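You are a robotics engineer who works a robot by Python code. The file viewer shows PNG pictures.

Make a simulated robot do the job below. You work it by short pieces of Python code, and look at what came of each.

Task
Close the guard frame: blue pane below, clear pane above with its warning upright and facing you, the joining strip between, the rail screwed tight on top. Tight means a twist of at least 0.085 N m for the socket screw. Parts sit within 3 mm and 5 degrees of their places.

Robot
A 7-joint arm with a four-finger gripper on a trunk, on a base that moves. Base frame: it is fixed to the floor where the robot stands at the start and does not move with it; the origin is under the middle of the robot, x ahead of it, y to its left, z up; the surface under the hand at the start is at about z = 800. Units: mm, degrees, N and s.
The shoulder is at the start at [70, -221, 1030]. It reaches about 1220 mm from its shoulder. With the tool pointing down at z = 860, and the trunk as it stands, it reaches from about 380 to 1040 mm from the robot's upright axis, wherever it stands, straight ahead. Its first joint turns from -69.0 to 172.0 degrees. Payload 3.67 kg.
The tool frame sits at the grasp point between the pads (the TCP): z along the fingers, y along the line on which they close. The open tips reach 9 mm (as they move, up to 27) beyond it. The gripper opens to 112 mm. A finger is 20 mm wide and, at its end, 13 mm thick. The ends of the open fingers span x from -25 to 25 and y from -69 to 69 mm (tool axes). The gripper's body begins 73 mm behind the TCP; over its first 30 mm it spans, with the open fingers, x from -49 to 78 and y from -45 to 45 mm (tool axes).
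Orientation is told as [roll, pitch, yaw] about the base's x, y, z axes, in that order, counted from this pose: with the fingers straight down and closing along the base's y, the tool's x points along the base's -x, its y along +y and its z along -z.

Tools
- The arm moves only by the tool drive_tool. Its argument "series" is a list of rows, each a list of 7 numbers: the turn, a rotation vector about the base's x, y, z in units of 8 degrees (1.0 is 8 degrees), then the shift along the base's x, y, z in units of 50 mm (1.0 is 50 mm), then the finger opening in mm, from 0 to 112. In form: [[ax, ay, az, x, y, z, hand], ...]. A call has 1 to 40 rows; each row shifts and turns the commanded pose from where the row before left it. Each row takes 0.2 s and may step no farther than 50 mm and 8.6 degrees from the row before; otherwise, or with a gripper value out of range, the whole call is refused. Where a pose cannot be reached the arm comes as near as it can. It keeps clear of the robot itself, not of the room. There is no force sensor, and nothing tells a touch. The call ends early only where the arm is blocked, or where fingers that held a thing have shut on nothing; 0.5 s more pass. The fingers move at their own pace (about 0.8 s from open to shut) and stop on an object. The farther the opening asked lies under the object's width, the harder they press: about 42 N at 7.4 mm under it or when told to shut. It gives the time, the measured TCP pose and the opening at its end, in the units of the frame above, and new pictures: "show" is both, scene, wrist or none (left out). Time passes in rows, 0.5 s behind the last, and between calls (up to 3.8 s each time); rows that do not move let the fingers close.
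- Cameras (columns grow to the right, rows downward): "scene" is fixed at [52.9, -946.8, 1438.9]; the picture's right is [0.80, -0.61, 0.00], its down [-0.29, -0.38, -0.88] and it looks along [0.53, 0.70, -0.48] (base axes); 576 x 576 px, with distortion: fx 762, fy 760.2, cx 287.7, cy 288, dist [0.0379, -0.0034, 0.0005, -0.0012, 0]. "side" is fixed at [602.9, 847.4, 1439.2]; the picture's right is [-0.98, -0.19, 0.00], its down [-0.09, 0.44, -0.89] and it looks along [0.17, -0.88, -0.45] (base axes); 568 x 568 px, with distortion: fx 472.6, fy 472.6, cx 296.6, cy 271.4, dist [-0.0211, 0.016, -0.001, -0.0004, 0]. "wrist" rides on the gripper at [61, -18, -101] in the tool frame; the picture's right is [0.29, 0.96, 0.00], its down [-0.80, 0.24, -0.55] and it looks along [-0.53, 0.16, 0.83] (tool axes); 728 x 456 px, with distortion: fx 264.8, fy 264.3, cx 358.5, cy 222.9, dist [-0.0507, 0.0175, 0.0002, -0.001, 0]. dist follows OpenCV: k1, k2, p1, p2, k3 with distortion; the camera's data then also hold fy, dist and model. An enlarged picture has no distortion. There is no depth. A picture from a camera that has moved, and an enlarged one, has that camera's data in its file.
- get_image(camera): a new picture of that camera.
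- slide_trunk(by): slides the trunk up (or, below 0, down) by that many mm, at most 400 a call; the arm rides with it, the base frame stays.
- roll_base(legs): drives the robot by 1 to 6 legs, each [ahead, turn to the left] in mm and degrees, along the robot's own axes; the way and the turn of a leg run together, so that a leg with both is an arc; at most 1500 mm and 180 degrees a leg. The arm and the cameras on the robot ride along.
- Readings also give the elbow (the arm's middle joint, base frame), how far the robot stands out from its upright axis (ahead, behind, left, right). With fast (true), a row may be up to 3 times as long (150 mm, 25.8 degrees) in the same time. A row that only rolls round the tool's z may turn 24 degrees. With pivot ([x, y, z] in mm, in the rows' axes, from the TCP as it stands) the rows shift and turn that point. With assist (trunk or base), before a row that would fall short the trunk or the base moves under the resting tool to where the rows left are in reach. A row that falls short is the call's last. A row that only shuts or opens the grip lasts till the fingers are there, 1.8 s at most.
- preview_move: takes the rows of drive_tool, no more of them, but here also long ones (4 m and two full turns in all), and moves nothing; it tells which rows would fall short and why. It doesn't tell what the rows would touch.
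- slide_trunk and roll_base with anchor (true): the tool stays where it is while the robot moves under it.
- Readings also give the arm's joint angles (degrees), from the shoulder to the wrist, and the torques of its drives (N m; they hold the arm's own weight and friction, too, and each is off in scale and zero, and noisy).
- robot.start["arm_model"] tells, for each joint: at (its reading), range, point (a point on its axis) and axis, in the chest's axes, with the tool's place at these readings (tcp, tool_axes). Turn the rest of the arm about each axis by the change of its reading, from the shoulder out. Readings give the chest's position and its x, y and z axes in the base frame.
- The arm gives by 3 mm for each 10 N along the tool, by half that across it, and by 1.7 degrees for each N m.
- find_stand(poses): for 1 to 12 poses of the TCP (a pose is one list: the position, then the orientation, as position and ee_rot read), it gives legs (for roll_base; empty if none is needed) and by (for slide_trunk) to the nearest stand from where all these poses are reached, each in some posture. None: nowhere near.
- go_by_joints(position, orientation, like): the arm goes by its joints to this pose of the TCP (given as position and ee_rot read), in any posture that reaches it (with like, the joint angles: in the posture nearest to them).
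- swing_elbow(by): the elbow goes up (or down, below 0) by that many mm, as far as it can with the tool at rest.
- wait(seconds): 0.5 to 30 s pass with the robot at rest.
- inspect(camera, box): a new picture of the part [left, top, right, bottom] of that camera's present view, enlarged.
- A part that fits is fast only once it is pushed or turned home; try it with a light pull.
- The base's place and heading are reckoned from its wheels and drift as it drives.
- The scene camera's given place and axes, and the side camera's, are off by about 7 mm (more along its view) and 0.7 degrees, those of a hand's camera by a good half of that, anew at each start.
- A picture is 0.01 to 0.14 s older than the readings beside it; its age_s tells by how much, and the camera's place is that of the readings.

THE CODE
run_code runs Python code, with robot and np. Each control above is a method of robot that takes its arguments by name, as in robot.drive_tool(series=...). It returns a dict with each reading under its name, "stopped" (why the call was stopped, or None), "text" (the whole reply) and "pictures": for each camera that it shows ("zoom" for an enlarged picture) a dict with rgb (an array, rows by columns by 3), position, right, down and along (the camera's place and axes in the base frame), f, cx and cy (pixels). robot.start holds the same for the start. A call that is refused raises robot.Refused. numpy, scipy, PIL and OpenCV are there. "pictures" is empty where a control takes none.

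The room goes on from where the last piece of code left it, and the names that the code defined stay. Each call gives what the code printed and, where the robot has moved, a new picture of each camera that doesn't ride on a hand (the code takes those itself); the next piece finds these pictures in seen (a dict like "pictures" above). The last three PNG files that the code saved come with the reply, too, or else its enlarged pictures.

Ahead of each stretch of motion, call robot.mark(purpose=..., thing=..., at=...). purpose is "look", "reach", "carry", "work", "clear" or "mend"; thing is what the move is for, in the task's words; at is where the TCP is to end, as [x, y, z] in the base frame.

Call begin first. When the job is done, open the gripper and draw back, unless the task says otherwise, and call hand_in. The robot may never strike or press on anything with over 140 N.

Request:
begin()

```text
The code runs in /workdir/runs/start0.
time: 0.0
position: [605.0, -417.8, 1237.1]
ee_rot: [0.0, -0.1, 0.0]
grip_width: 112.1
joint angles: [169.6, -7.2, -30.0, 97.9, 11.7, -76.8, -31.5]
joint torques: [33.01, -1.94, -2.23, -12.6, 0.05, 0.14, 0.02]
elbow: [195.6, -176.0, 1534.4]
trunk travel left (down, up): [-478.0, 362.0]
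robot x, y, heading: [-4.3, 2.1, -0.0]
stands out: [664.0, 280.0, 300.0, 495.0]
chest position: [0.6, -1.1, 1029.6]
chest axes: [[1.0, 0.0, -0.0001], [0.0, 1.0, 0.0003], [0.0001, -0.0003, 1.0]]
at 0 s; pictures: scene, side
```

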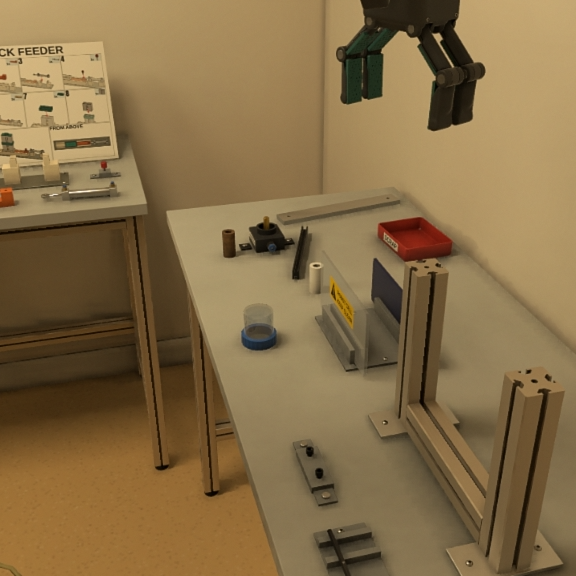

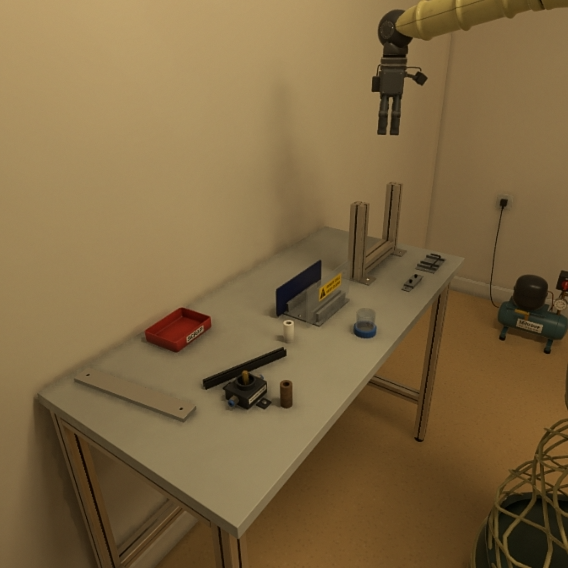

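```python
import numpy as np, cv2
from PIL import Image
print(robot.start.keys())
for k,v in robot.start.items():
    if k not in('pictures','text'): print(k,v)
for c,p in robot.start['pictures'].items():
    print(c,{k:v for k,v in p.items() if k!='rgb'})
r=robot.get_image(camera='wrist')
print(r['text'])
p=r['pictures']['wrist'];print({k:v for k,v in p.items() if k!='rgb'})
W0=p
Image.fromarray(p['rgb']).resize((1456,912),Image.LANCZOS).save('w0.png')
```

```text
dict_keys(['stopped', 'text', 'time', 'position', 'ee_rot', 'grip_width', 'joint angles', 'joint torques', 'elbow', 'trunk travel left (down, up)', 'robot x, y, heading', 'stands out', 'chest position', 'chest axes', 'pictures', 'arm_model'])
stopped None
time 0.0
position [605.0, -417.8, 1237.1]
ee_rot [0.0, -0.1, 0.0]
grip_width 112.1
joint angles [169.6, -7.2, -30.0, 97.9, 11.7, -76.8, -31.5]
joint torques [33.01, -1.94, -2.23, -12.6, 0.05, 0.14, 0.02]
elbow [195.6, -176.0, 1534.4]
trunk travel left (down, up) [-478.0, 362.0]
robot x, y, heading [-4.3, 2.1, -0.0]
stands out [664.0, 280.0, 300.0, 495.0]
chest position [0.6, -1.1, 1029.6]
chest axes [[1.0, 0.0, -0.0001], [0.0, 1.0, 0.0003], [0.0001, -0.0003, 1.0]]
arm_model {'at': [169.6, -7.2, -30.0, 97.88, 11.68, -76.84, -31.48], 'range': [[-66.0, 170.0], [-23.0, 147.0], [-147.0, 147.0], [2.0, 144.0], [-164.0, 164.0], [-115.0, 115.0], [-172.0, 172.0]], 'point': [[69.9, -135.8, 0.1], [69.9, -221.2, 0.2], [97.8, -201.6, 152.4], [194.5, -174.0, 504.1], [332.9, -250.1, 504.1], [603.9, -416.1, 429.9], [604.0, -416.1, 374.9]], 'axis': [[0.0, -1.0, 0.0003], [0.9836, -0.0001, -0.1805], [0.179, 0.1256, 0.9758], [0.4722, 0.8591, -0.1972], [0.8304, -0.5087, -0.2273], [-0.5223, -0.8528, 0.0001], [0.0003, -0.0003, -1.0]], 'slides': [False, False, False, False, False, False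, False], 'tcp': [604.0, -416.1, 208.4], 'tool_axes': [[-1.0, 0.0, -0.0003], [0.0, 1.0, -0.0003], [0.0003, -0.0003, -1.0]]}
scene {'position': array([  52.9, -946.8, 1438.9]), 'right': array([ 0.7958, -0.6055,  0.    ]), 'down': array([-0.2904, -0.3816, -0.8775]), 'along': array([ 0.5314,  0.6984, -0.4795]), 'f': 762.0, 'cx': 287.7, 'cy': 288.0, 'fy': 760.2, 'dist': array([ 0.0379, -0.0034,  0.0005, -0.0012,  0.    ]), 'model': 'radial', 'age_s': 0.09}
wrist {'position': array([ 543.1, -434.8, 1339.1]), 'right': array([-0.2881,  0.9576,  0.0012]), 'down': array([0.7971, 0.239 , 0.5546]), 'along': array([ 0.5308,  0.1607, -0.8321]), 'f': 264.8, 'cx': 358.5, 'cy': 222.9, 'fy': 264.3, 'dist': array([-0.0507,  0.0175,  0.0002, -0.001 ,  0.    ]), 'model': 'radial', 'age_s': 0.015}
side {'position': array([ 602.9,  847.4, 1439.2]), 'right': array([-0.9818, -0.1901,  0.    ]), 'down': array([-0.0853,  0.4407, -0.8936]), 'along': array([ 0.1699, -0.8773, -0.4489]), 'f': 472.6, 'cx': 296.6, 'cy': 271.4, 'fy': 472.6, 'dist': array([-0.0211,  0.016 , -0.001 , -0.0004,  0.    ]), 'model': 'radial', 'age_s': 0.042}
taken
{'position': array([ 543.1, -434.8, 1339.1]), 'right': array([-0.2881,  0.9576,  0.0012]), 'down': array([0.7971, 0.239 , 0.5546]), 'along': array([ 0.5308,  0.1607, -0.8321]), 'f': 264.8, 'cx': 358.5, 'cy': 222.9, 'fy': 264.3, 'dist': array([-0.0507,  0.0175,  0.0002, -0.001 ,  0.    ]), 'model': 'radial', 'age_s': 0.015}
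at 0 s; pictures: w0.png
```

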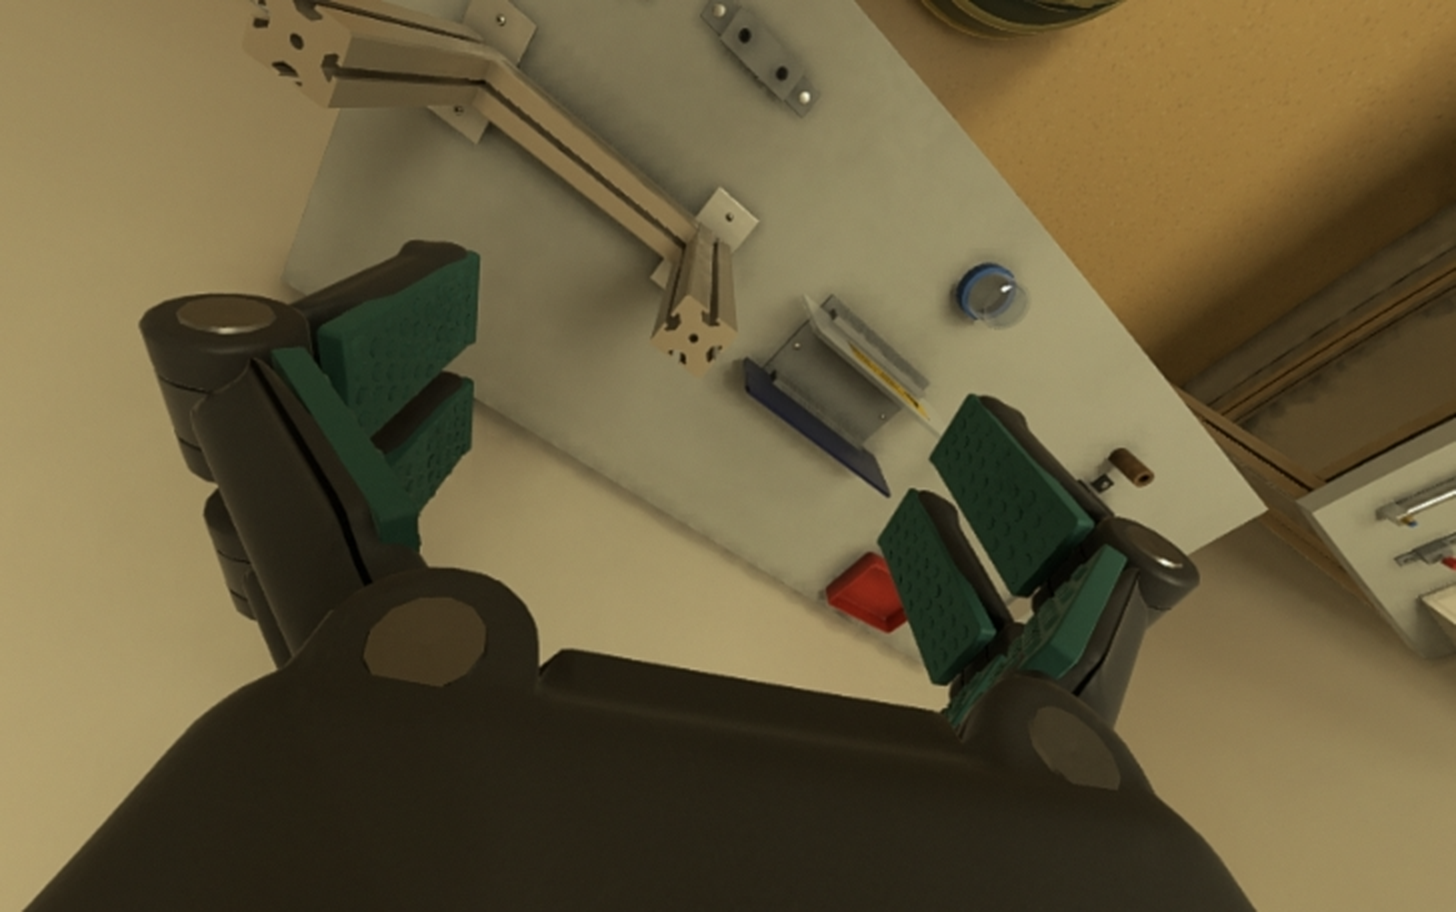

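```python
def zoom(cam,box,name=None):
    r=robot.inspect(camera=cam,box=box)
    p=r['pictures']['zoom']
    if name: Image.fromarray(p['rgb']).save(name)
    return p
z1=zoom('scene',[280,420,436,576],'z1.png'); print({k:v for k,v in z1.items() if k!='rgb'},z1['rgb'].shape)
z2=zoom('scene',[300,230,460,390],'z2.png')
z3=zoom('scene',[210,170,410,370],'z3.png')
```

```text
{'position': array([  52.9, -946.8, 1438.9]), 'right': array([ 0.7958, -0.6055,  0.    ]), 'down': array([-0.2904, -0.3816, -0.8775]), 'along': array([ 0.5314,  0.6984, -0.4795]), 'f': 2819.4, 'cx': 28.4, 'cy': -487.1, 'age_s': 0.09} (576, 576, 3)
at 0 s; pictures: z1.png, z2.png, z3.png
```

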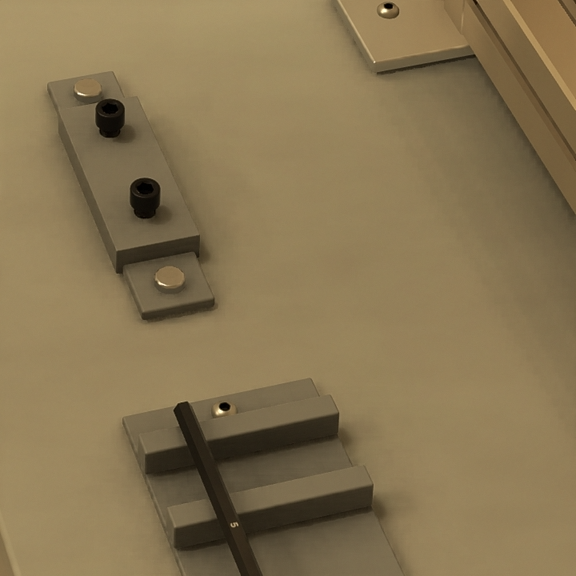

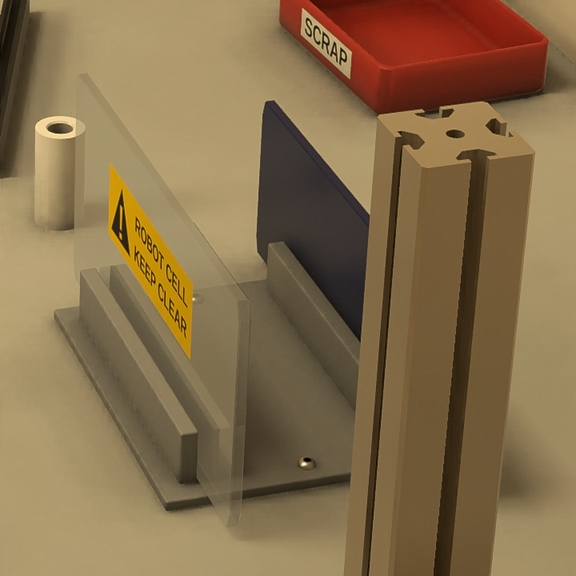

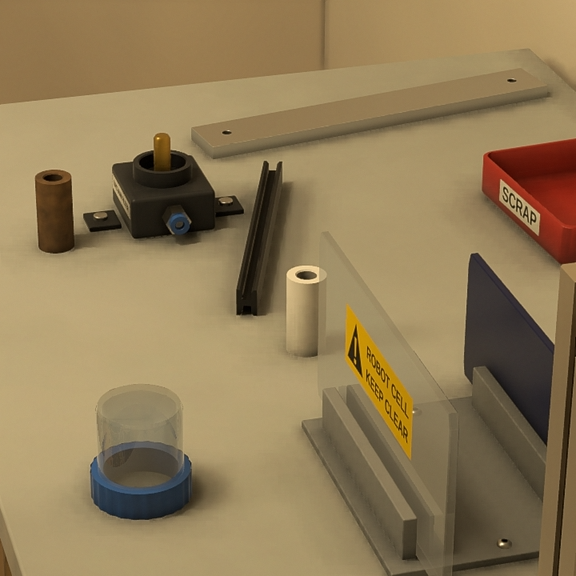

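```python
z4=zoom('side',[380,225,470,315],'z4.png')
z5=zoom('side',[265,240,385,360],'z5.png')
z6=zoom('side',[60,270,310,470],'z6.png')
```

```text
at 0 s; pictures: z4.png, z5.png, z6.png
```

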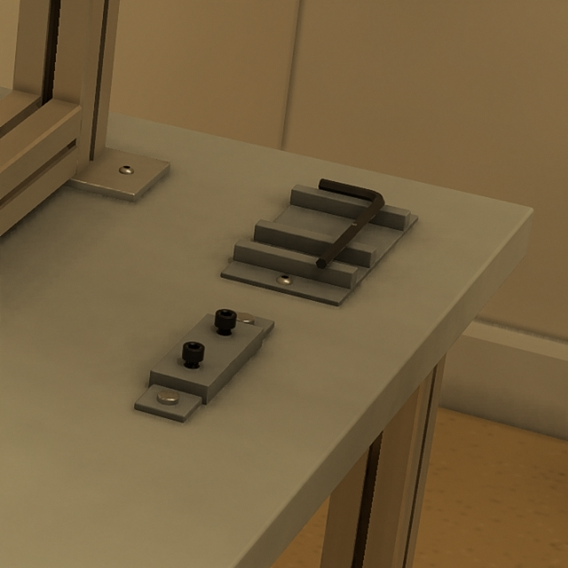

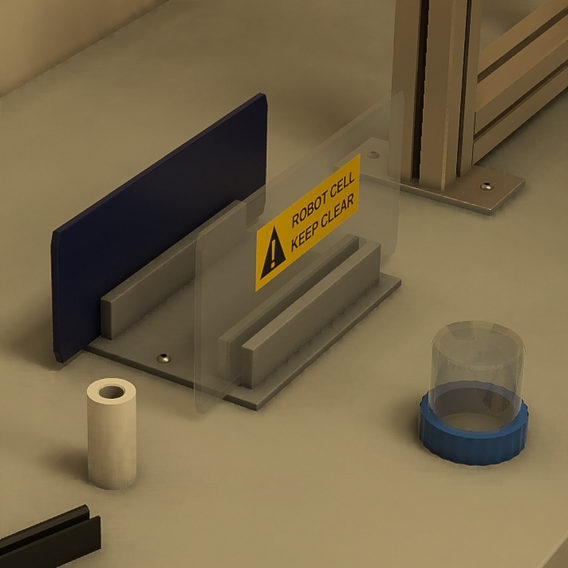

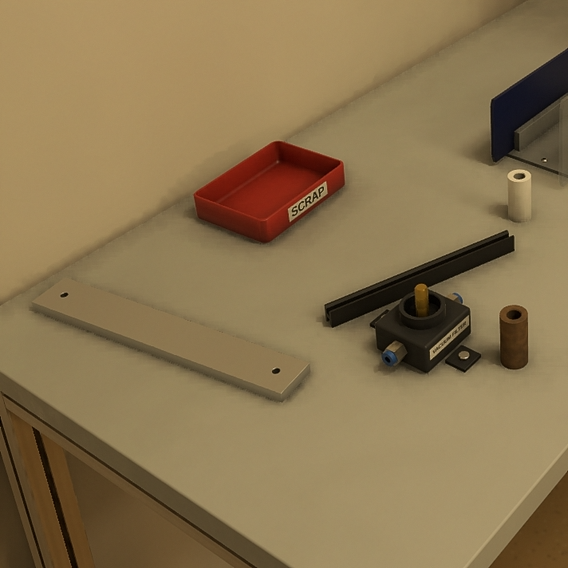

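```python
z7=zoom('scene',[380,235,476,331],'z7.png')
z8=zoom('scene',[480,345,576,441],'z8.png')
z9=zoom('side',[320,175,440,295],'z9.png')
```

```text
at 0 s; pictures: z7.png, z8.png, z9.png
```

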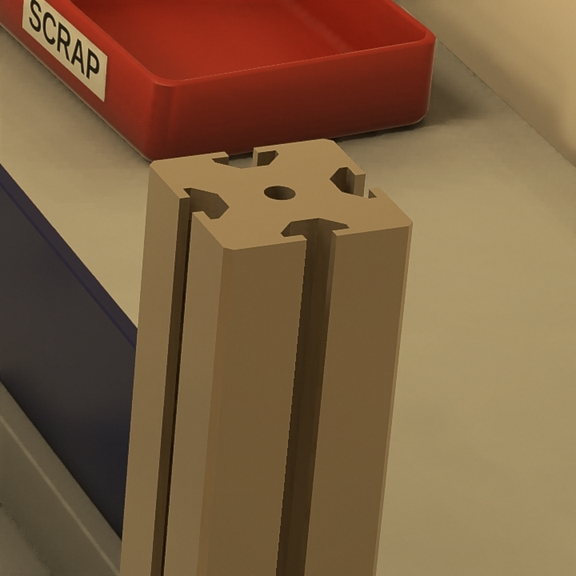

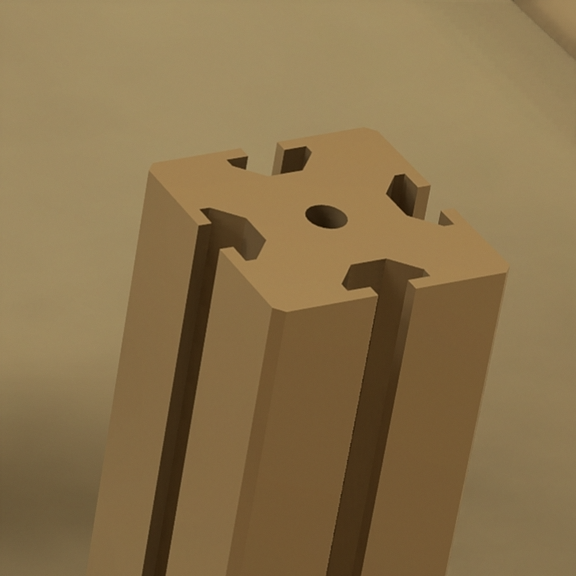

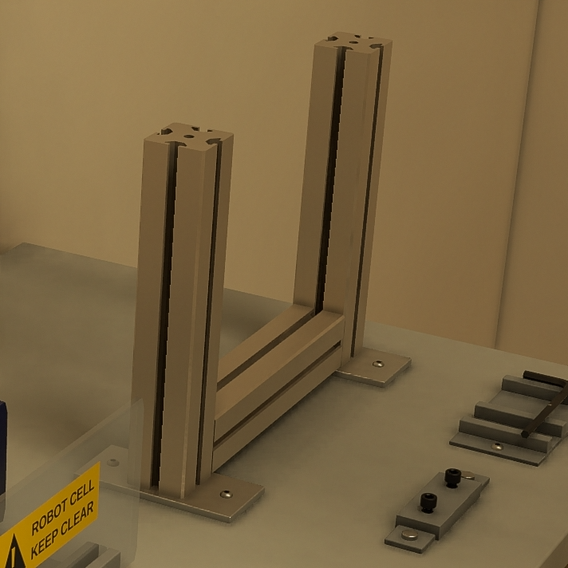

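```python
z10=zoom('wrist',[110,0,280,106],'z10.png'); print({k:v for k,v in z10.items() if k!='rgb'},z10['rgb'].shape)
z11=zoom('wrist',[290,85,460,191],'z11.png')
z12=zoom('wrist',[330,135,520,255],'z12.png')
```

```text
{'position': array([ 543.1, -434.8, 1339.1]), 'right': array([-0.2881,  0.9576,  0.0012]), 'down': array([0.7971, 0.239 , 0.5546]), 'along': array([ 0.5308,  0.1607, -0.8321]), 'f': 1065.2, 'cx': 1040.7, 'cy': 930.5, 'age_s': 0.015} (453, 728, 3)
at 0 s; pictures: z10.png, z11.png, z12.png
```

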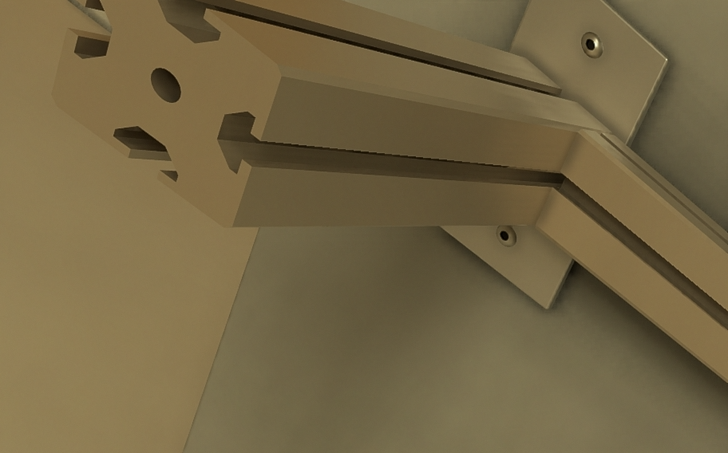

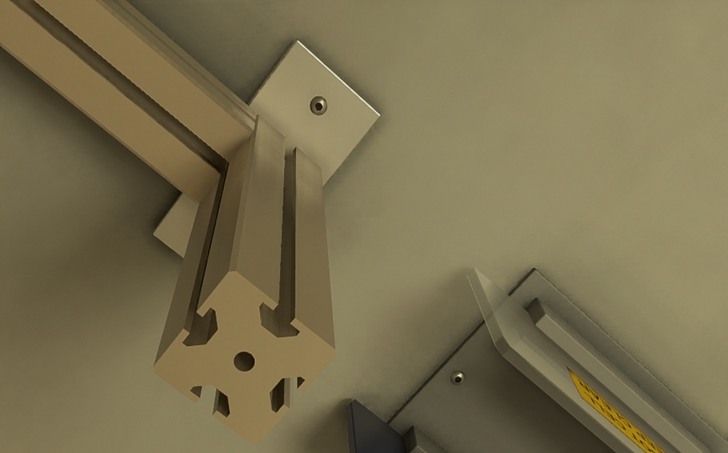

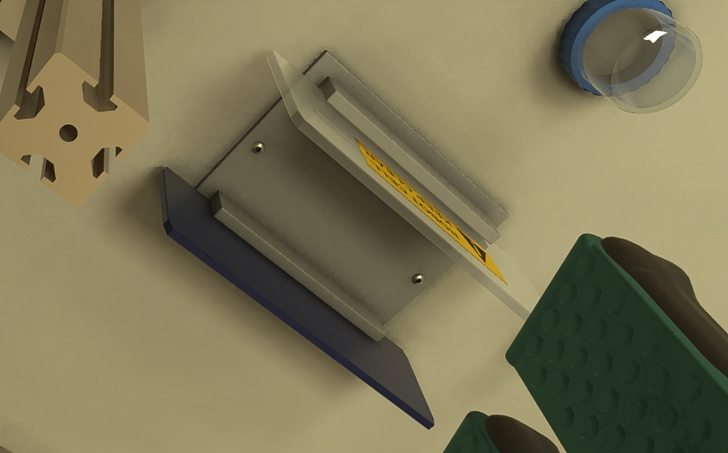

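```python
from scipy.spatial.transform import Rotation as Rot
from scipy.optimize import least_squares
from PIL import ImageDraw
np.set_printoptions(precision=2,suppress=True,linewidth=150)
def camR(p):
    M=np.array([p['right'],p['down'],p['along']]).T
    U,S,Vt=np.linalg.svd(M); return U@Vt
CORR={'scene':np.zeros(6),'side':np.zeros(6),'wrist':np.zeros(6)}
def pose(p,corr=None):
    c=(corr or CORR)[p['cam']]
    R=camR(p); return np.array(p['position'])+R@c[:3], R@Rot.from_rotvec(np.radians(c[3:])).as_matrix()
def proj(p,X,corr=None):
    t,R=pose(p,corr); X=np.asarray(X,float)
    q=(X-t)@R; x=q[...,0]/q[...,2]; y=q[...,1]/q[...,2]
    if 'dist' in p:
        k1,k2,p1,p2,k3=p['dist']; r2=x*x+y*y; s=1+k1*r2+k2*r2**2+k3*r2**3
        x,y=x*s+2*p1*x*y+p2*(r2+2*x*x), y*s+p1*(r2+2*y*y)+2*p2*x*y
    return np.stack([p['f']*x+p['cx'],p.get('fy',p['f'])*y+p['cy']],-1)
def ray(p,uv,corr=None):
    t,R=pose(p,corr)
    if 'dist' in p:
        K=np.array([[p['f'],0,p['cx']],[0,p['fy'],p['cy']],[0,0,1]])
        x,y=cv2.undistortPointsIter(np.array([[uv]],float),K,np.array(p['dist']),None,None,(3,100,1e-9))[0,0]
    else: x,y=(uv[0]-p['cx'])/p['f'],(uv[1]-p['cy'])/p.get('fy',p['f'])
    d=R@np.array([x,y,1.]); return t,d/np.linalg.norm(d)
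def onz(p,uv,z):
    t,d=ray(p,uv); return t+d*(z-t[2])/d[2]
def tri(obs,corr=None):
    A=np.zeros((3,3));b=np.zeros(3);rs=[ray(p,uv,corr) for p,uv in obs]
    for t,d in rs:
        M=np.eye(3)-np.outer(d,d);A+=M;b+=M@t
    X=np.linalg.solve(A,b)
    return X,np.array([np.linalg.norm(np.cross(X-t,d)) for t,d in rs])
def zoom(cam,box,name=None):
    r=robot.inspect(camera=cam,box=[int(round(b)) for b in box])
    p=r['pictures']['zoom'];p['cam']=cam
    if name: Image.fromarray(p['rgb']).save(name)
    return p
def img(cam,name=None,s=2):
    p=robot.get_image(camera=cam)['pictures'][cam];p['cam']=cam
    if name: Image.fromarray(p['rgb']).resize((p['rgb'].shape[1]*s,p['rgb'].shape[0]*s),Image.LANCZOS).save(name)
    return p
for p in (z1,z2,z3,z7,z8): p['cam']='scene'
for p in (z4,z5,z6,z9): p['cam']='side'
for p in (z10,z11,z12,W0): p['cam']='wrist'
F={
'holeA':[(z7,(279.5,192.5)),(z9,(189,136)),(z11,(244.5,361.5))],
'holeB':[(z8,(326,216.5)),(z9,(353.5,42.5)),(z10,(165.5,85))],
'footA':[(z1,(388,6)),(z9,(226,492.5)),(z11,(318.5,106))],
'footB':[(z9,(379,363)),(z10,(590.5,44.5))],
'rack1':[(z2,(307,459.5)),(z12,(258.5,148.5))],
'rack2':[(z5,(164,356.5)),(z12,(418.5,279.5))],
's1':[(z1,(109.5,107.5)),(z4,(193,347))],
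's2':[(z1,(145,186.5)),(z4,(226,314))],
'rail1':[(z3,(227,131.5)),(z6,(276,371))],
'rail2':[(z3,(512,80)),(z6,(64.5,294.5))],
'bushW':[(z3,(306.5,274.5)),(z5,(111,391.5))],
'bushB':[(z3,(53,177)),(z6,(514,314))],
}
for k,o in F.items(): print(k,*tri(o))
```

```text
holeA [ 669.08 -408.99 1025.47] [3.48 3.22 2.64]
holeB [ 576.46 -630.23 1026.29] [4.22 5.99 4.23]
footA [ 632.37 -393.25  802.88] [4.09 3.38 2.48]
footB [ 537.86 -621.17  794.43] [0.86 0.86]
rack1 [ 734.18 -288.3   809.93] [0.39 0.39]
rack2 [ 789.8  -155.48  802.15] [0.74 0.74]
s1 [ 512.59 -383.26  814.9 ] [2.75 2.75]
s2 [ 497.24 -419.99  815.  ] [3.18 3.18]
rail1 [945.83 222.57 807.64] [0.17 0.17]
rail2 [1176.62  166.58  808.63] [0.83 0.83]
bushW [796.36 -50.   846.48] [0.93 0.93]
bushB [755.58 159.99 846.5 ] [0.55 0.55]
at 0 s; pictures: none, as the robot has not moved
```

```python
FULL={'scene':img('scene'),'side':img('side'),'wrist':img('wrist')}
SIZE={'scene':(576,576),'side':(568,568),'wrist':(728,456)}
def zoom_at(cam,uv,mag=6,name=None):
    W,H=SIZE[cam];w,h=W/mag,H/mag
    l=min(max(uv[0]-w/2,0),W-w);t=min(max(uv[1]-h/2,0),H-h)
    return zoom(cam,[l,t,l+w,t+h],name)
def transfer(p,uv,q):
    t,d=ray(p,uv); return proj(q,t+d*1000)
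def blob(p,uv,r,dark=True,frac=0.5):
    g=cv2.GaussianBlur(p['rgb'].astype(np.float32).mean(2),(0,0),0.7)
    if not dark: g=255-g
    u,v=int(round(uv[0])),int(round(uv[1]))
    x0,y0=max(u-r,0),max(v-r,0)
    s=g[y0:v+r+1,x0:u+r+1]
    lo=g[max(v-2,0):v+3,max(u-2,0):u+3].mean()
    hi=np.median(np.r_[s[0],s[-1],s[:,0],s[:,-1]])
    m=(s<lo+(hi-lo)*frac).astype(np.uint8)
    n,l=cv2.connectedComponents(m,connectivity=4);k=l[v-y0,u-x0]
    if k==0: return np.array(uv,float)
    yy,xx=np.nonzero(l==k);return np.array([xx.mean()+x0,yy.mean()+y0])
def montage(items,name,r=32,s=4,cols=6):
    # items: (label,p,uv)
    n=len(items);rows=(n+cols-1)//cols;S=2*r*s
    M=Image.new('RGB',(S*min(cols,n),S*rows))
    for i,(lab,p,uv) in enumerate(items):
        A=np.array([[1/s,0,uv[0]-(S/2)/s],[0,1/s,uv[1]-(S/2)/s]])
        c=cv2.warpAffine(p['rgb'],A,(S,S),flags=cv2.INTER_CUBIC|cv2.WARP_INVERSE_MAP)
        c=(255*(c/255.)**0.7).astype(np.uint8)
        im=Image.fromarray(c);d=ImageDraw.Draw(im)
        d.line([S/2-5,S/2,S/2+5,S/2],fill='red');d.line([S/2,S/2-5,S/2,S/2+5],fill='red');d.text((2,2),lab,fill='cyan')
        M.paste(im,(S*(i%cols),S*(i//cols)))
    M.save(name)
G={}
items=[]
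for k,o in F.items():
    G[k]={}
    X,_=tri(o)
    have={p['cam']:transfer(p,uv,FULL[p['cam']]) for p,uv in o}
    for c in FULL:
        if c not in have:
            uv=proj(FULL[c],X)
            if 0<uv[0]<SIZE[c][0] and 0<uv[1]<SIZE[c][1]: have[c]=uv
    for c,uv in have.items():
        z=zoom_at(c,uv);u=transfer(FULL[c],uv,z)
        G[k][c]=[z,u];items.append((k+' '+c,z,u))
montage(items,'m.png',r=32,s=4,cols=6)
```

```text
at 0 s; pictures: m.png
```

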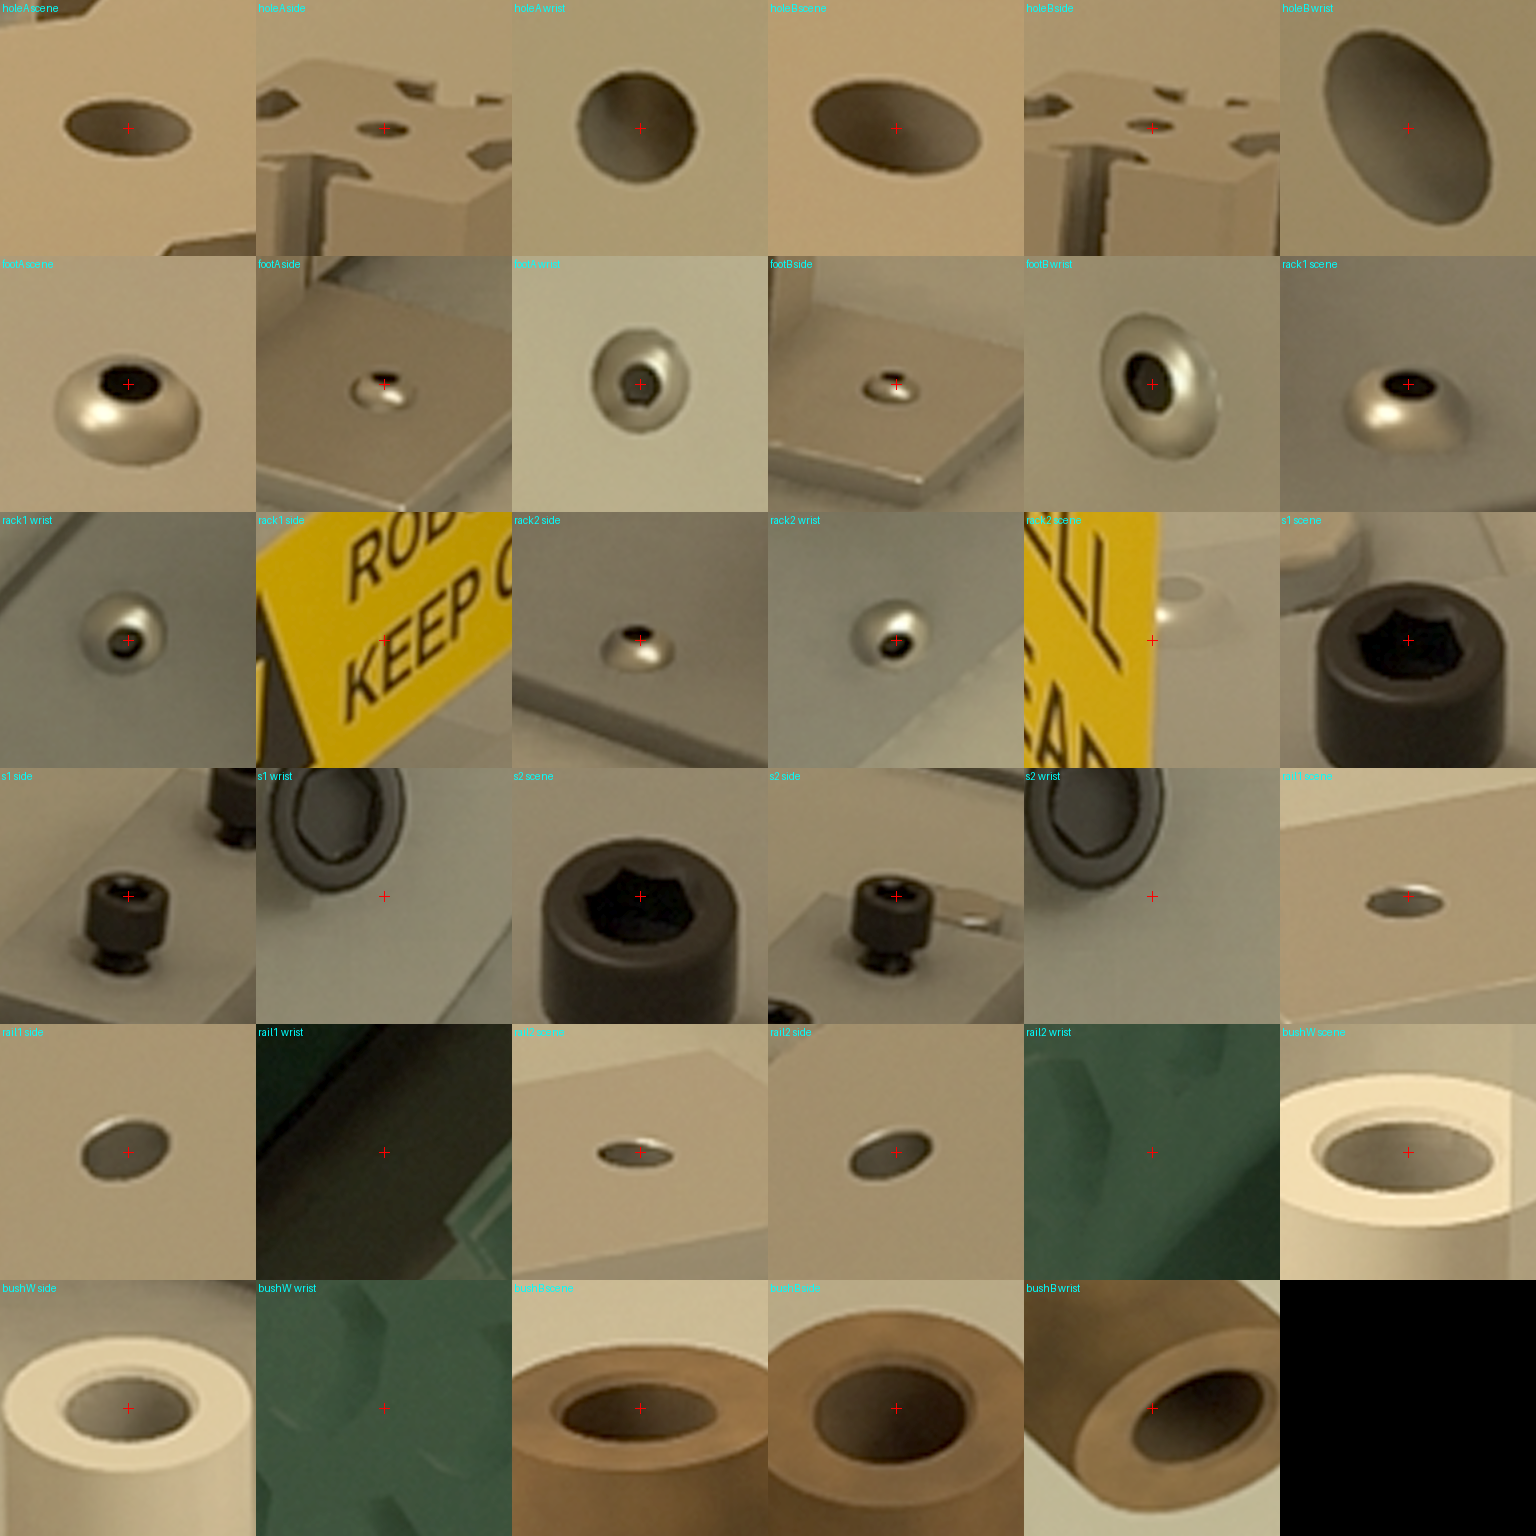

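```python
def apply_m(items,pts,r=32,s=4,cols=6):
    S=2*r*s;out=[]
    for i,((lab,p,uv),q) in enumerate(zip(items,pts)):
        if q is None: continue
        c=np.array([S*(i%cols)+S/2,S*(i//cols)+S/2])
        out.append((lab,p,np.array(uv)+(np.array(q)-c)/s))
    return out
pts=[(128,128),(383,130),(637,128),(896,128),(1150,126),(1408,128),
(130,384),(385,378),(640,384),(892,377),(1149,383),(1409,385),
(126,643),None,(638,634),(896,644),(1181,589),(1411,641),
(128,890),(337,810),(641,901),(894,891),(1095,806),(1405,900),
(125,1149),None,(636,1152),(890,1153),None,(1408,1150),
(128,1404),None,(640,1407),(891,1409),(1202,1421)]
OBS=[(l.split()[0],p,uv) for l,p,uv in apply_m(items,pts)]
def bundle(OBS,extra=None,verbose=True):
    names=sorted({o[0] for o in OBS})
    X0=np.array([tri([(p,uv) for n,p,uv in OBS if n==k])[0] for k in names])
    cams=['scene','side','wrist']
    sig={'scene':[5,5,8,.5,.5,.5],'side':[5,5,8,.5,.5,.5],'wrist':[3,3,4,.3,.3,.3]}
    def unpack(x):
        return {c:x[6*i:6*i+6] for i,c in enumerate(cams)},dict(zip(names,x[18:].reshape(-1,3)))
    def res(x):
        c,P=unpack(x);r=[]
        for n,p,uv in OBS: r+=list((proj(p,P[n],c)-uv)/0.7)
        for k in cams: r+=list(c[k]/sig[k])
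        if extra: r+=extra(P)
        return np.array(r)
    s=least_squares(res,np.r_[np.zeros(18),X0.ravel()])
    c,P=unpack(s.x)
    cov=np.linalg.inv(s.jac.T@s.jac);sd=np.sqrt(np.diag(cov))
    if verbose:
        print('cost',s.cost)
        for i,k in enumerate(cams): print(k,c[k],sd[6*i:6*i+6])
        for i,k in enumerate(names): print(k,P[k],sd[18+3*i:21+3*i],[np.round(proj(p,P[k],c)-uv,1).tolist() for n,p,uv in OBS if n==k])
    return c,P
def extra(P):
    return [(P[a][2]-P[b][2])/0.1 for a,b in [('holeA','holeB'),('footA','footB'),('rack1','rack2'),('s1','s2'),('rail1','rail2'),('bushW','bushB')]]
c,P=bundle(OBS,extra)
for a,b in [('holeA','holeB'),('footA','footB'),('rack1','rack2'),('s1','s2'),('rail1','rail2')]:
    d=P[a]-P[b];print(a,b,np.linalg.norm(d),np.degrees(np.arctan2(d[1],d[0])))
```

```text
cost 3.805415866901306
scene [ 1.85  0.02 -4.75  0.1   0.04  0.59] [3.21 2.81 4.88 0.06 0.14 0.1 ]
side [ 3.06  1.26  1.75  0.5  -0.13  0.07] [3.96 3.4  6.29 0.08 0.14 0.09]
wrist [ 0.79  1.1   0.87 -0.02 -0.33  0.08] [2.54 2.39 2.97 0.08 0.1  0.14]
bushB [756.5  155.29 852.13] [2.97 3.74 3.43] [[-0.0, -0.0], [-0.1, 0.0], [-0.0, -0.1]]
bushW [796.39 -56.29 852.12] [2.92 3.16 3.43] [[0.1, -0.1], [0.1, 0.1]]
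footA [ 632.11 -397.16  809.91] [2.67 2.68 3.57] [[-0.1, 0.1], [0.1, -0.0], [-0.1, 0.2]]
footB [ 539.91 -617.08  809.91] [2.77 3.01 3.57] [[-0.2, -0.1], [0.1, -0.1]]
holeA [ 668.89 -412.67 1030.93] [2.66 2.68 2.95] [[-0.0, 0.1], [-0.1, -0.2], [0.0, 0.0]]
holeB [ 576.5  -632.8  1030.93] [2.74 3.01 2.96] [[0.1, -0.0], [0.2, 0.2], [0.0, 0.0]]
rack1 [ 736.51 -289.76  809.84] [2.79 2.75 3.56] [[0.2, -0.1], [0.2, -0.2]]
rack2 [ 790.31 -161.42  809.85] [2.89 2.95 3.56] [[-0.1, -0.2], [-0.1, 0.3], [-0.3, 0.2]]
rail1 [946.5  216.56 812.6 ] [3.49 4.13 3.64] [[0.0, -0.0], [0.0, 0.0]]
rail2 [1178.09  159.93  812.6 ] [4.29 4.26 3.64] [[0.0, -0.1], [0.0, 0.0]]
s1 [ 511.43 -389.57  822.14] [2.61 2.61 3.51] [[-0.0, 0.2], [0.2, 0.0], [0.0, 0.3]]
s2 [ 496.24 -426.12  822.12] [2.63 2.63 3.51] [[-0.0, -0.3], [-0.3, 0.2], [-0.1, -0.3]]
holeA holeB 238.72917457375763 67.23142712619664
footA footB 238.46532044676965 67.25457242425092
rack1 rack2 139.15543148754605 -112.74294201842586
s1 s2 39.580227533967445 67.43057146367258
rail1 rail2 238.40671085994092 166.25867288618883
at 0 s; pictures: none, as the robot has not moved
```

```python
def extra(P):
    r=[(P[a][2]-P[b][2])/0.1 for a,b in [('holeA','holeB'),('footA','footB'),('rack1','rack2'),('s1','s2'),('rail1','rail2'),('bushW','bushB')]]
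    r+=[(np.linalg.norm(P['holeA']-P['holeB'])-240)/0.2]
    return r
c,P=bundle(OBS,extra)
CORR.update(c)
def zoomX(cam,X,mag=6,name=None):
    f=img(cam); return zoom_at(cam,proj(f,X),mag,name)
def sheet(ps,name,cols=3,gamma=0.75):
    h=max(p['rgb'].shape[0] for p in ps);w=max(p['rgb'].shape[1] for p in ps)
    w=int(np.ceil(w/100)*100) if w<700 else 750; h=int(np.ceil(h/100)*100)
    rows=(len(ps)+cols-1)//cols
    M=Image.new('RGB',(w*min(cols,len(ps)),h*rows))
    for i,p in enumerate(ps):
        M.paste(Image.fromarray((255*(p['rgb']/255.)**gamma).astype(np.uint8)),(w*(i%cols),h*(i//cols)))
    M.save(name);print(name,'tile',w,h)
a=[zoom('scene',[305,240,401,336]),zoom('scene',[320,295,416,391]),zoom('side',[265,250,360,345]),zoom('scene',[255,205,351,301]),zoom('side',[197,325,292,420]),zoom('side',[390,215,485,310])]
sheet(a[:3],'a.png');sheet(a[3:],'b.png')
```

```text
cost 4.319639757794732
scene [ 2.    1.16 -8.61  0.11  0.03  0.58] [3.21 2.57 3.06 0.06 0.14 0.1 ]
side [ 1.93  2.89 -3.65  0.49 -0.14  0.06] [3.8  2.99 3.35 0.08 0.14 0.09]
wrist [ 0.34  1.26  0.46 -0.02 -0.32  0.06] [2.5  2.38 2.94 0.08 0.1  0.13]
bushB [757.48 157.68 850.16] [2.81 2.9  2.83] [[0.0, 0.0], [-0.0, 0.1], [-0.0, -0.1]]
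bushW [797.61 -54.91 850.16] [2.66 2.85 2.83] [[0.1, -0.2], [0.1, 0.1]]
footA [ 632.63 -397.47  807.69] [2.62 2.66 2.81] [[-0.1, 0.1], [0.1, 0.0], [-0.1, 0.2]]
footB [ 540.01 -618.52  807.68] [2.77 2.65 2.81] [[-0.2, -0.2], [0.1, -0.1]]
holeA [ 669.61 -413.03 1029.78] [2.57 2.66 2.73] [[-0.1, 0.0], [-0.1, -0.2], [0.0, 0.1]]
holeB [ 576.78 -634.31 1029.79] [2.73 2.61 2.73] [[0.1, 0.0], [0.2, 0.1], [0.0, -0.0]]
rack1 [ 737.51 -289.53  807.64] [2.61 2.75 2.83] [[0.2, -0.1], [0.2, -0.2]]
rack2 [ 791.54 -160.55  807.65] [2.62 2.82 2.83] [[-0.1, -0.2], [-0.1, 0.3], [-0.3, 0.3]]
rail1 [948.4  219.31 810.46] [2.96 3.12 2.96] [[0.0, -0.0], [0.0, 0.0]]
rail2 [1181.13  162.46  810.46] [3.07 3.45 2.97] [[0.0, -0.0], [0.0, 0.0]]
s1 [ 511.34 -389.88  819.97] [2.61 2.59 2.79] [[-0.0, 0.2], [0.3, 0.0], [0.0, 0.3]]
s2 [ 496.08 -426.61  819.96] [2.62 2.59 2.79] [[-0.0, -0.3], [-0.3, 0.2], [-0.2, -0.3]]
a.png tile 600 600
b.png tile 600 600
at 0 s; pictures: a.png, b.png
```

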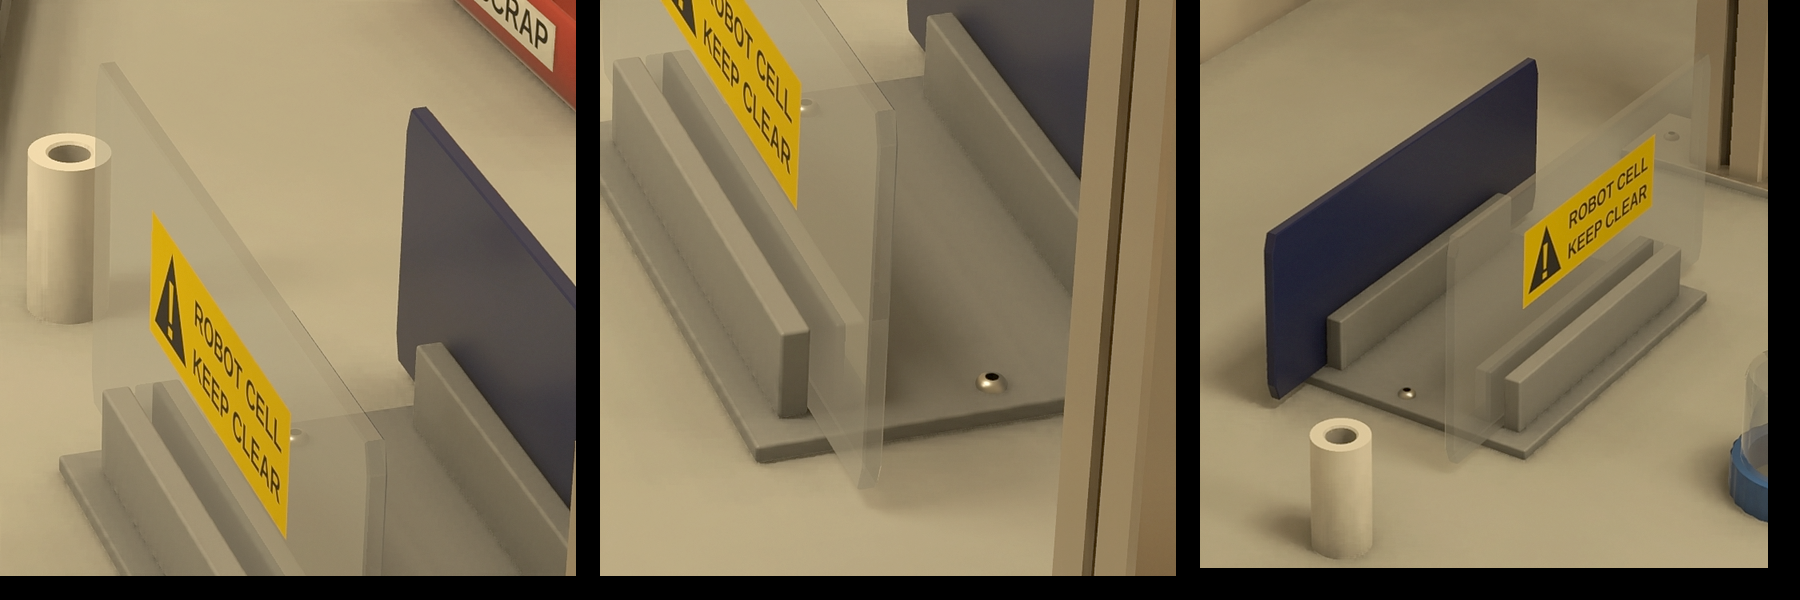

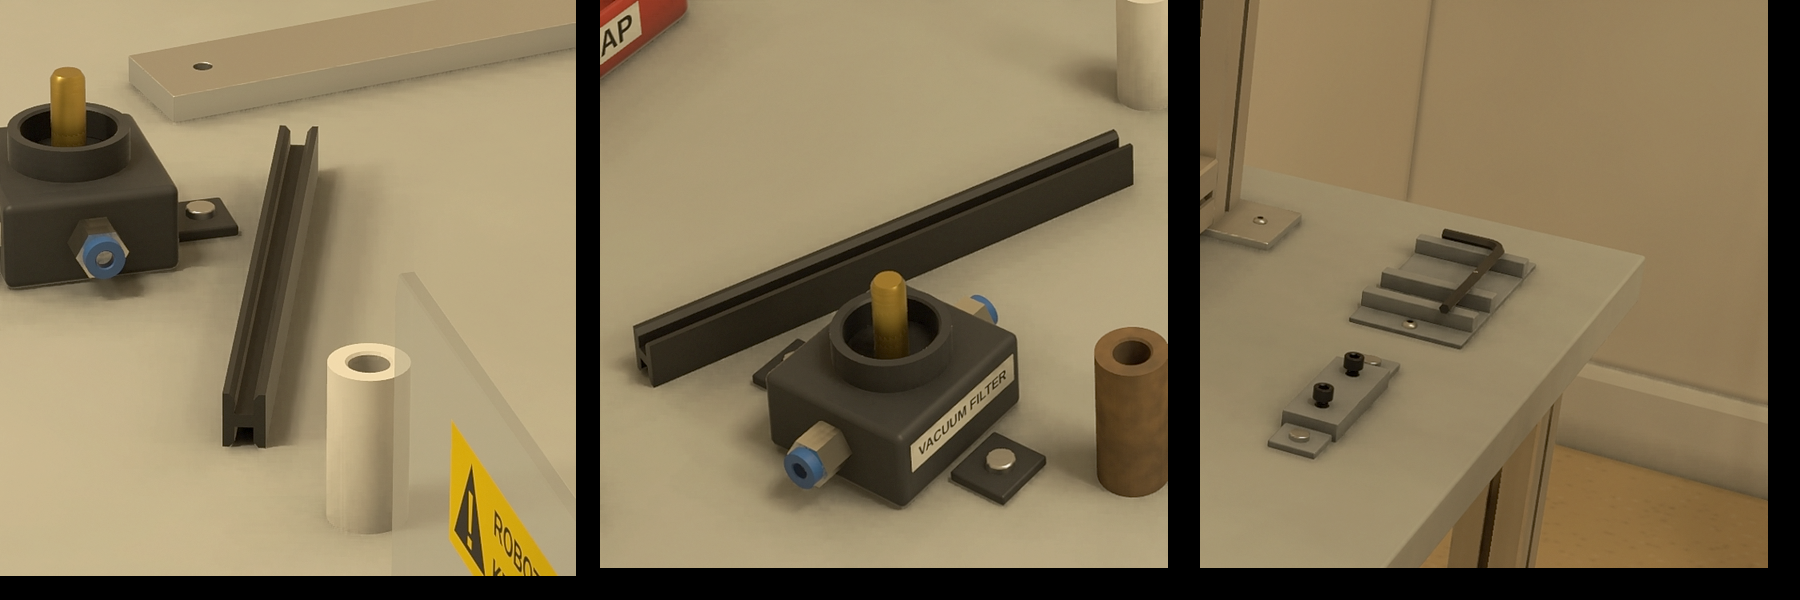

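```python
def setframe(P):
    global O,U,N,FR,TH
    O=(P['holeA']+P['holeB'])/2;O=np.array([O[0],O[1],0]);U=P['holeA']-P['holeB'];U[2]=0;U/=np.linalg.norm(U);N=np.array([U[1],-U[0],0])
    FR=np.array([N,U,[0,0,1.]]).T;TH=np.degrees(np.arctan2(N[1],N[0]))
setframe(P)
toF=lambda X:(np.asarray(X)-O)@FR
frF=lambda x:O+np.asarray(x,float)@FR.T
print(O,TH)
for k in P: print(k,toF(P[k]))
def crop(p,uv,r,s):
    # returns a pseudo picture with its own camera model
    if np.isscalar(r): r=(r,r)
    Sx,Sy=int(2*r[0]*s),int(2*r[1]*s)
    A=np.array([[1/s,0,uv[0]-r[0]],[0,1/s,uv[1]-r[1]]])
    q=dict(p);q['rgb']=cv2.warpAffine(p['rgb'],A,(Sx,Sy),flags=cv2.INTER_CUBIC|cv2.WARP_INVERSE_MAP)
    q['f']=p['f']*s;q['cx']=(p['cx']-uv[0]+r[0])*s;q['cy']=(p['cy']-uv[1]+r[1])*s
    if 'fy' in p:q['fy']=p['fy']*s
    return q
b=[crop(a[3],(246,418),50,6),crop(a[3],(298,145),50,6),crop(a[4],(50,352),50,6),crop(a[4],(515,155),50,6)]
sheet(b,'a.png',cols=2,gamma=0.5)
w=[zoom('wrist',[360,135,481,211]),zoom('wrist',[380,185,501,261])]
sheet(w,'b.png',cols=2)
```

```text
[ 623.19 -523.67    0.  ] -22.7578214275238
bushB [-139.74  680.25  850.16]
bushW [-20.49 499.74 850.16]
footA [-40.12 120.02 807.69]
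footB [ -40.01 -119.65  807.68]
holeA [   0.    119.98 1029.78]
holeB [   0.   -119.98 1029.79]
rack1 [ 14.84 260.14 807.64]
rack2 [ 14.77 399.98 807.65]
rail1 [ 12.48 810.94 810.46]
rail2 [249.08 848.54 810.46]
s1 [-154.9    80.11  819.97]
s2 [-154.76   40.33  819.96]
a.png tile 600 600
b.png tile 750 500
at 0 s; pictures: a.png, b.png
```

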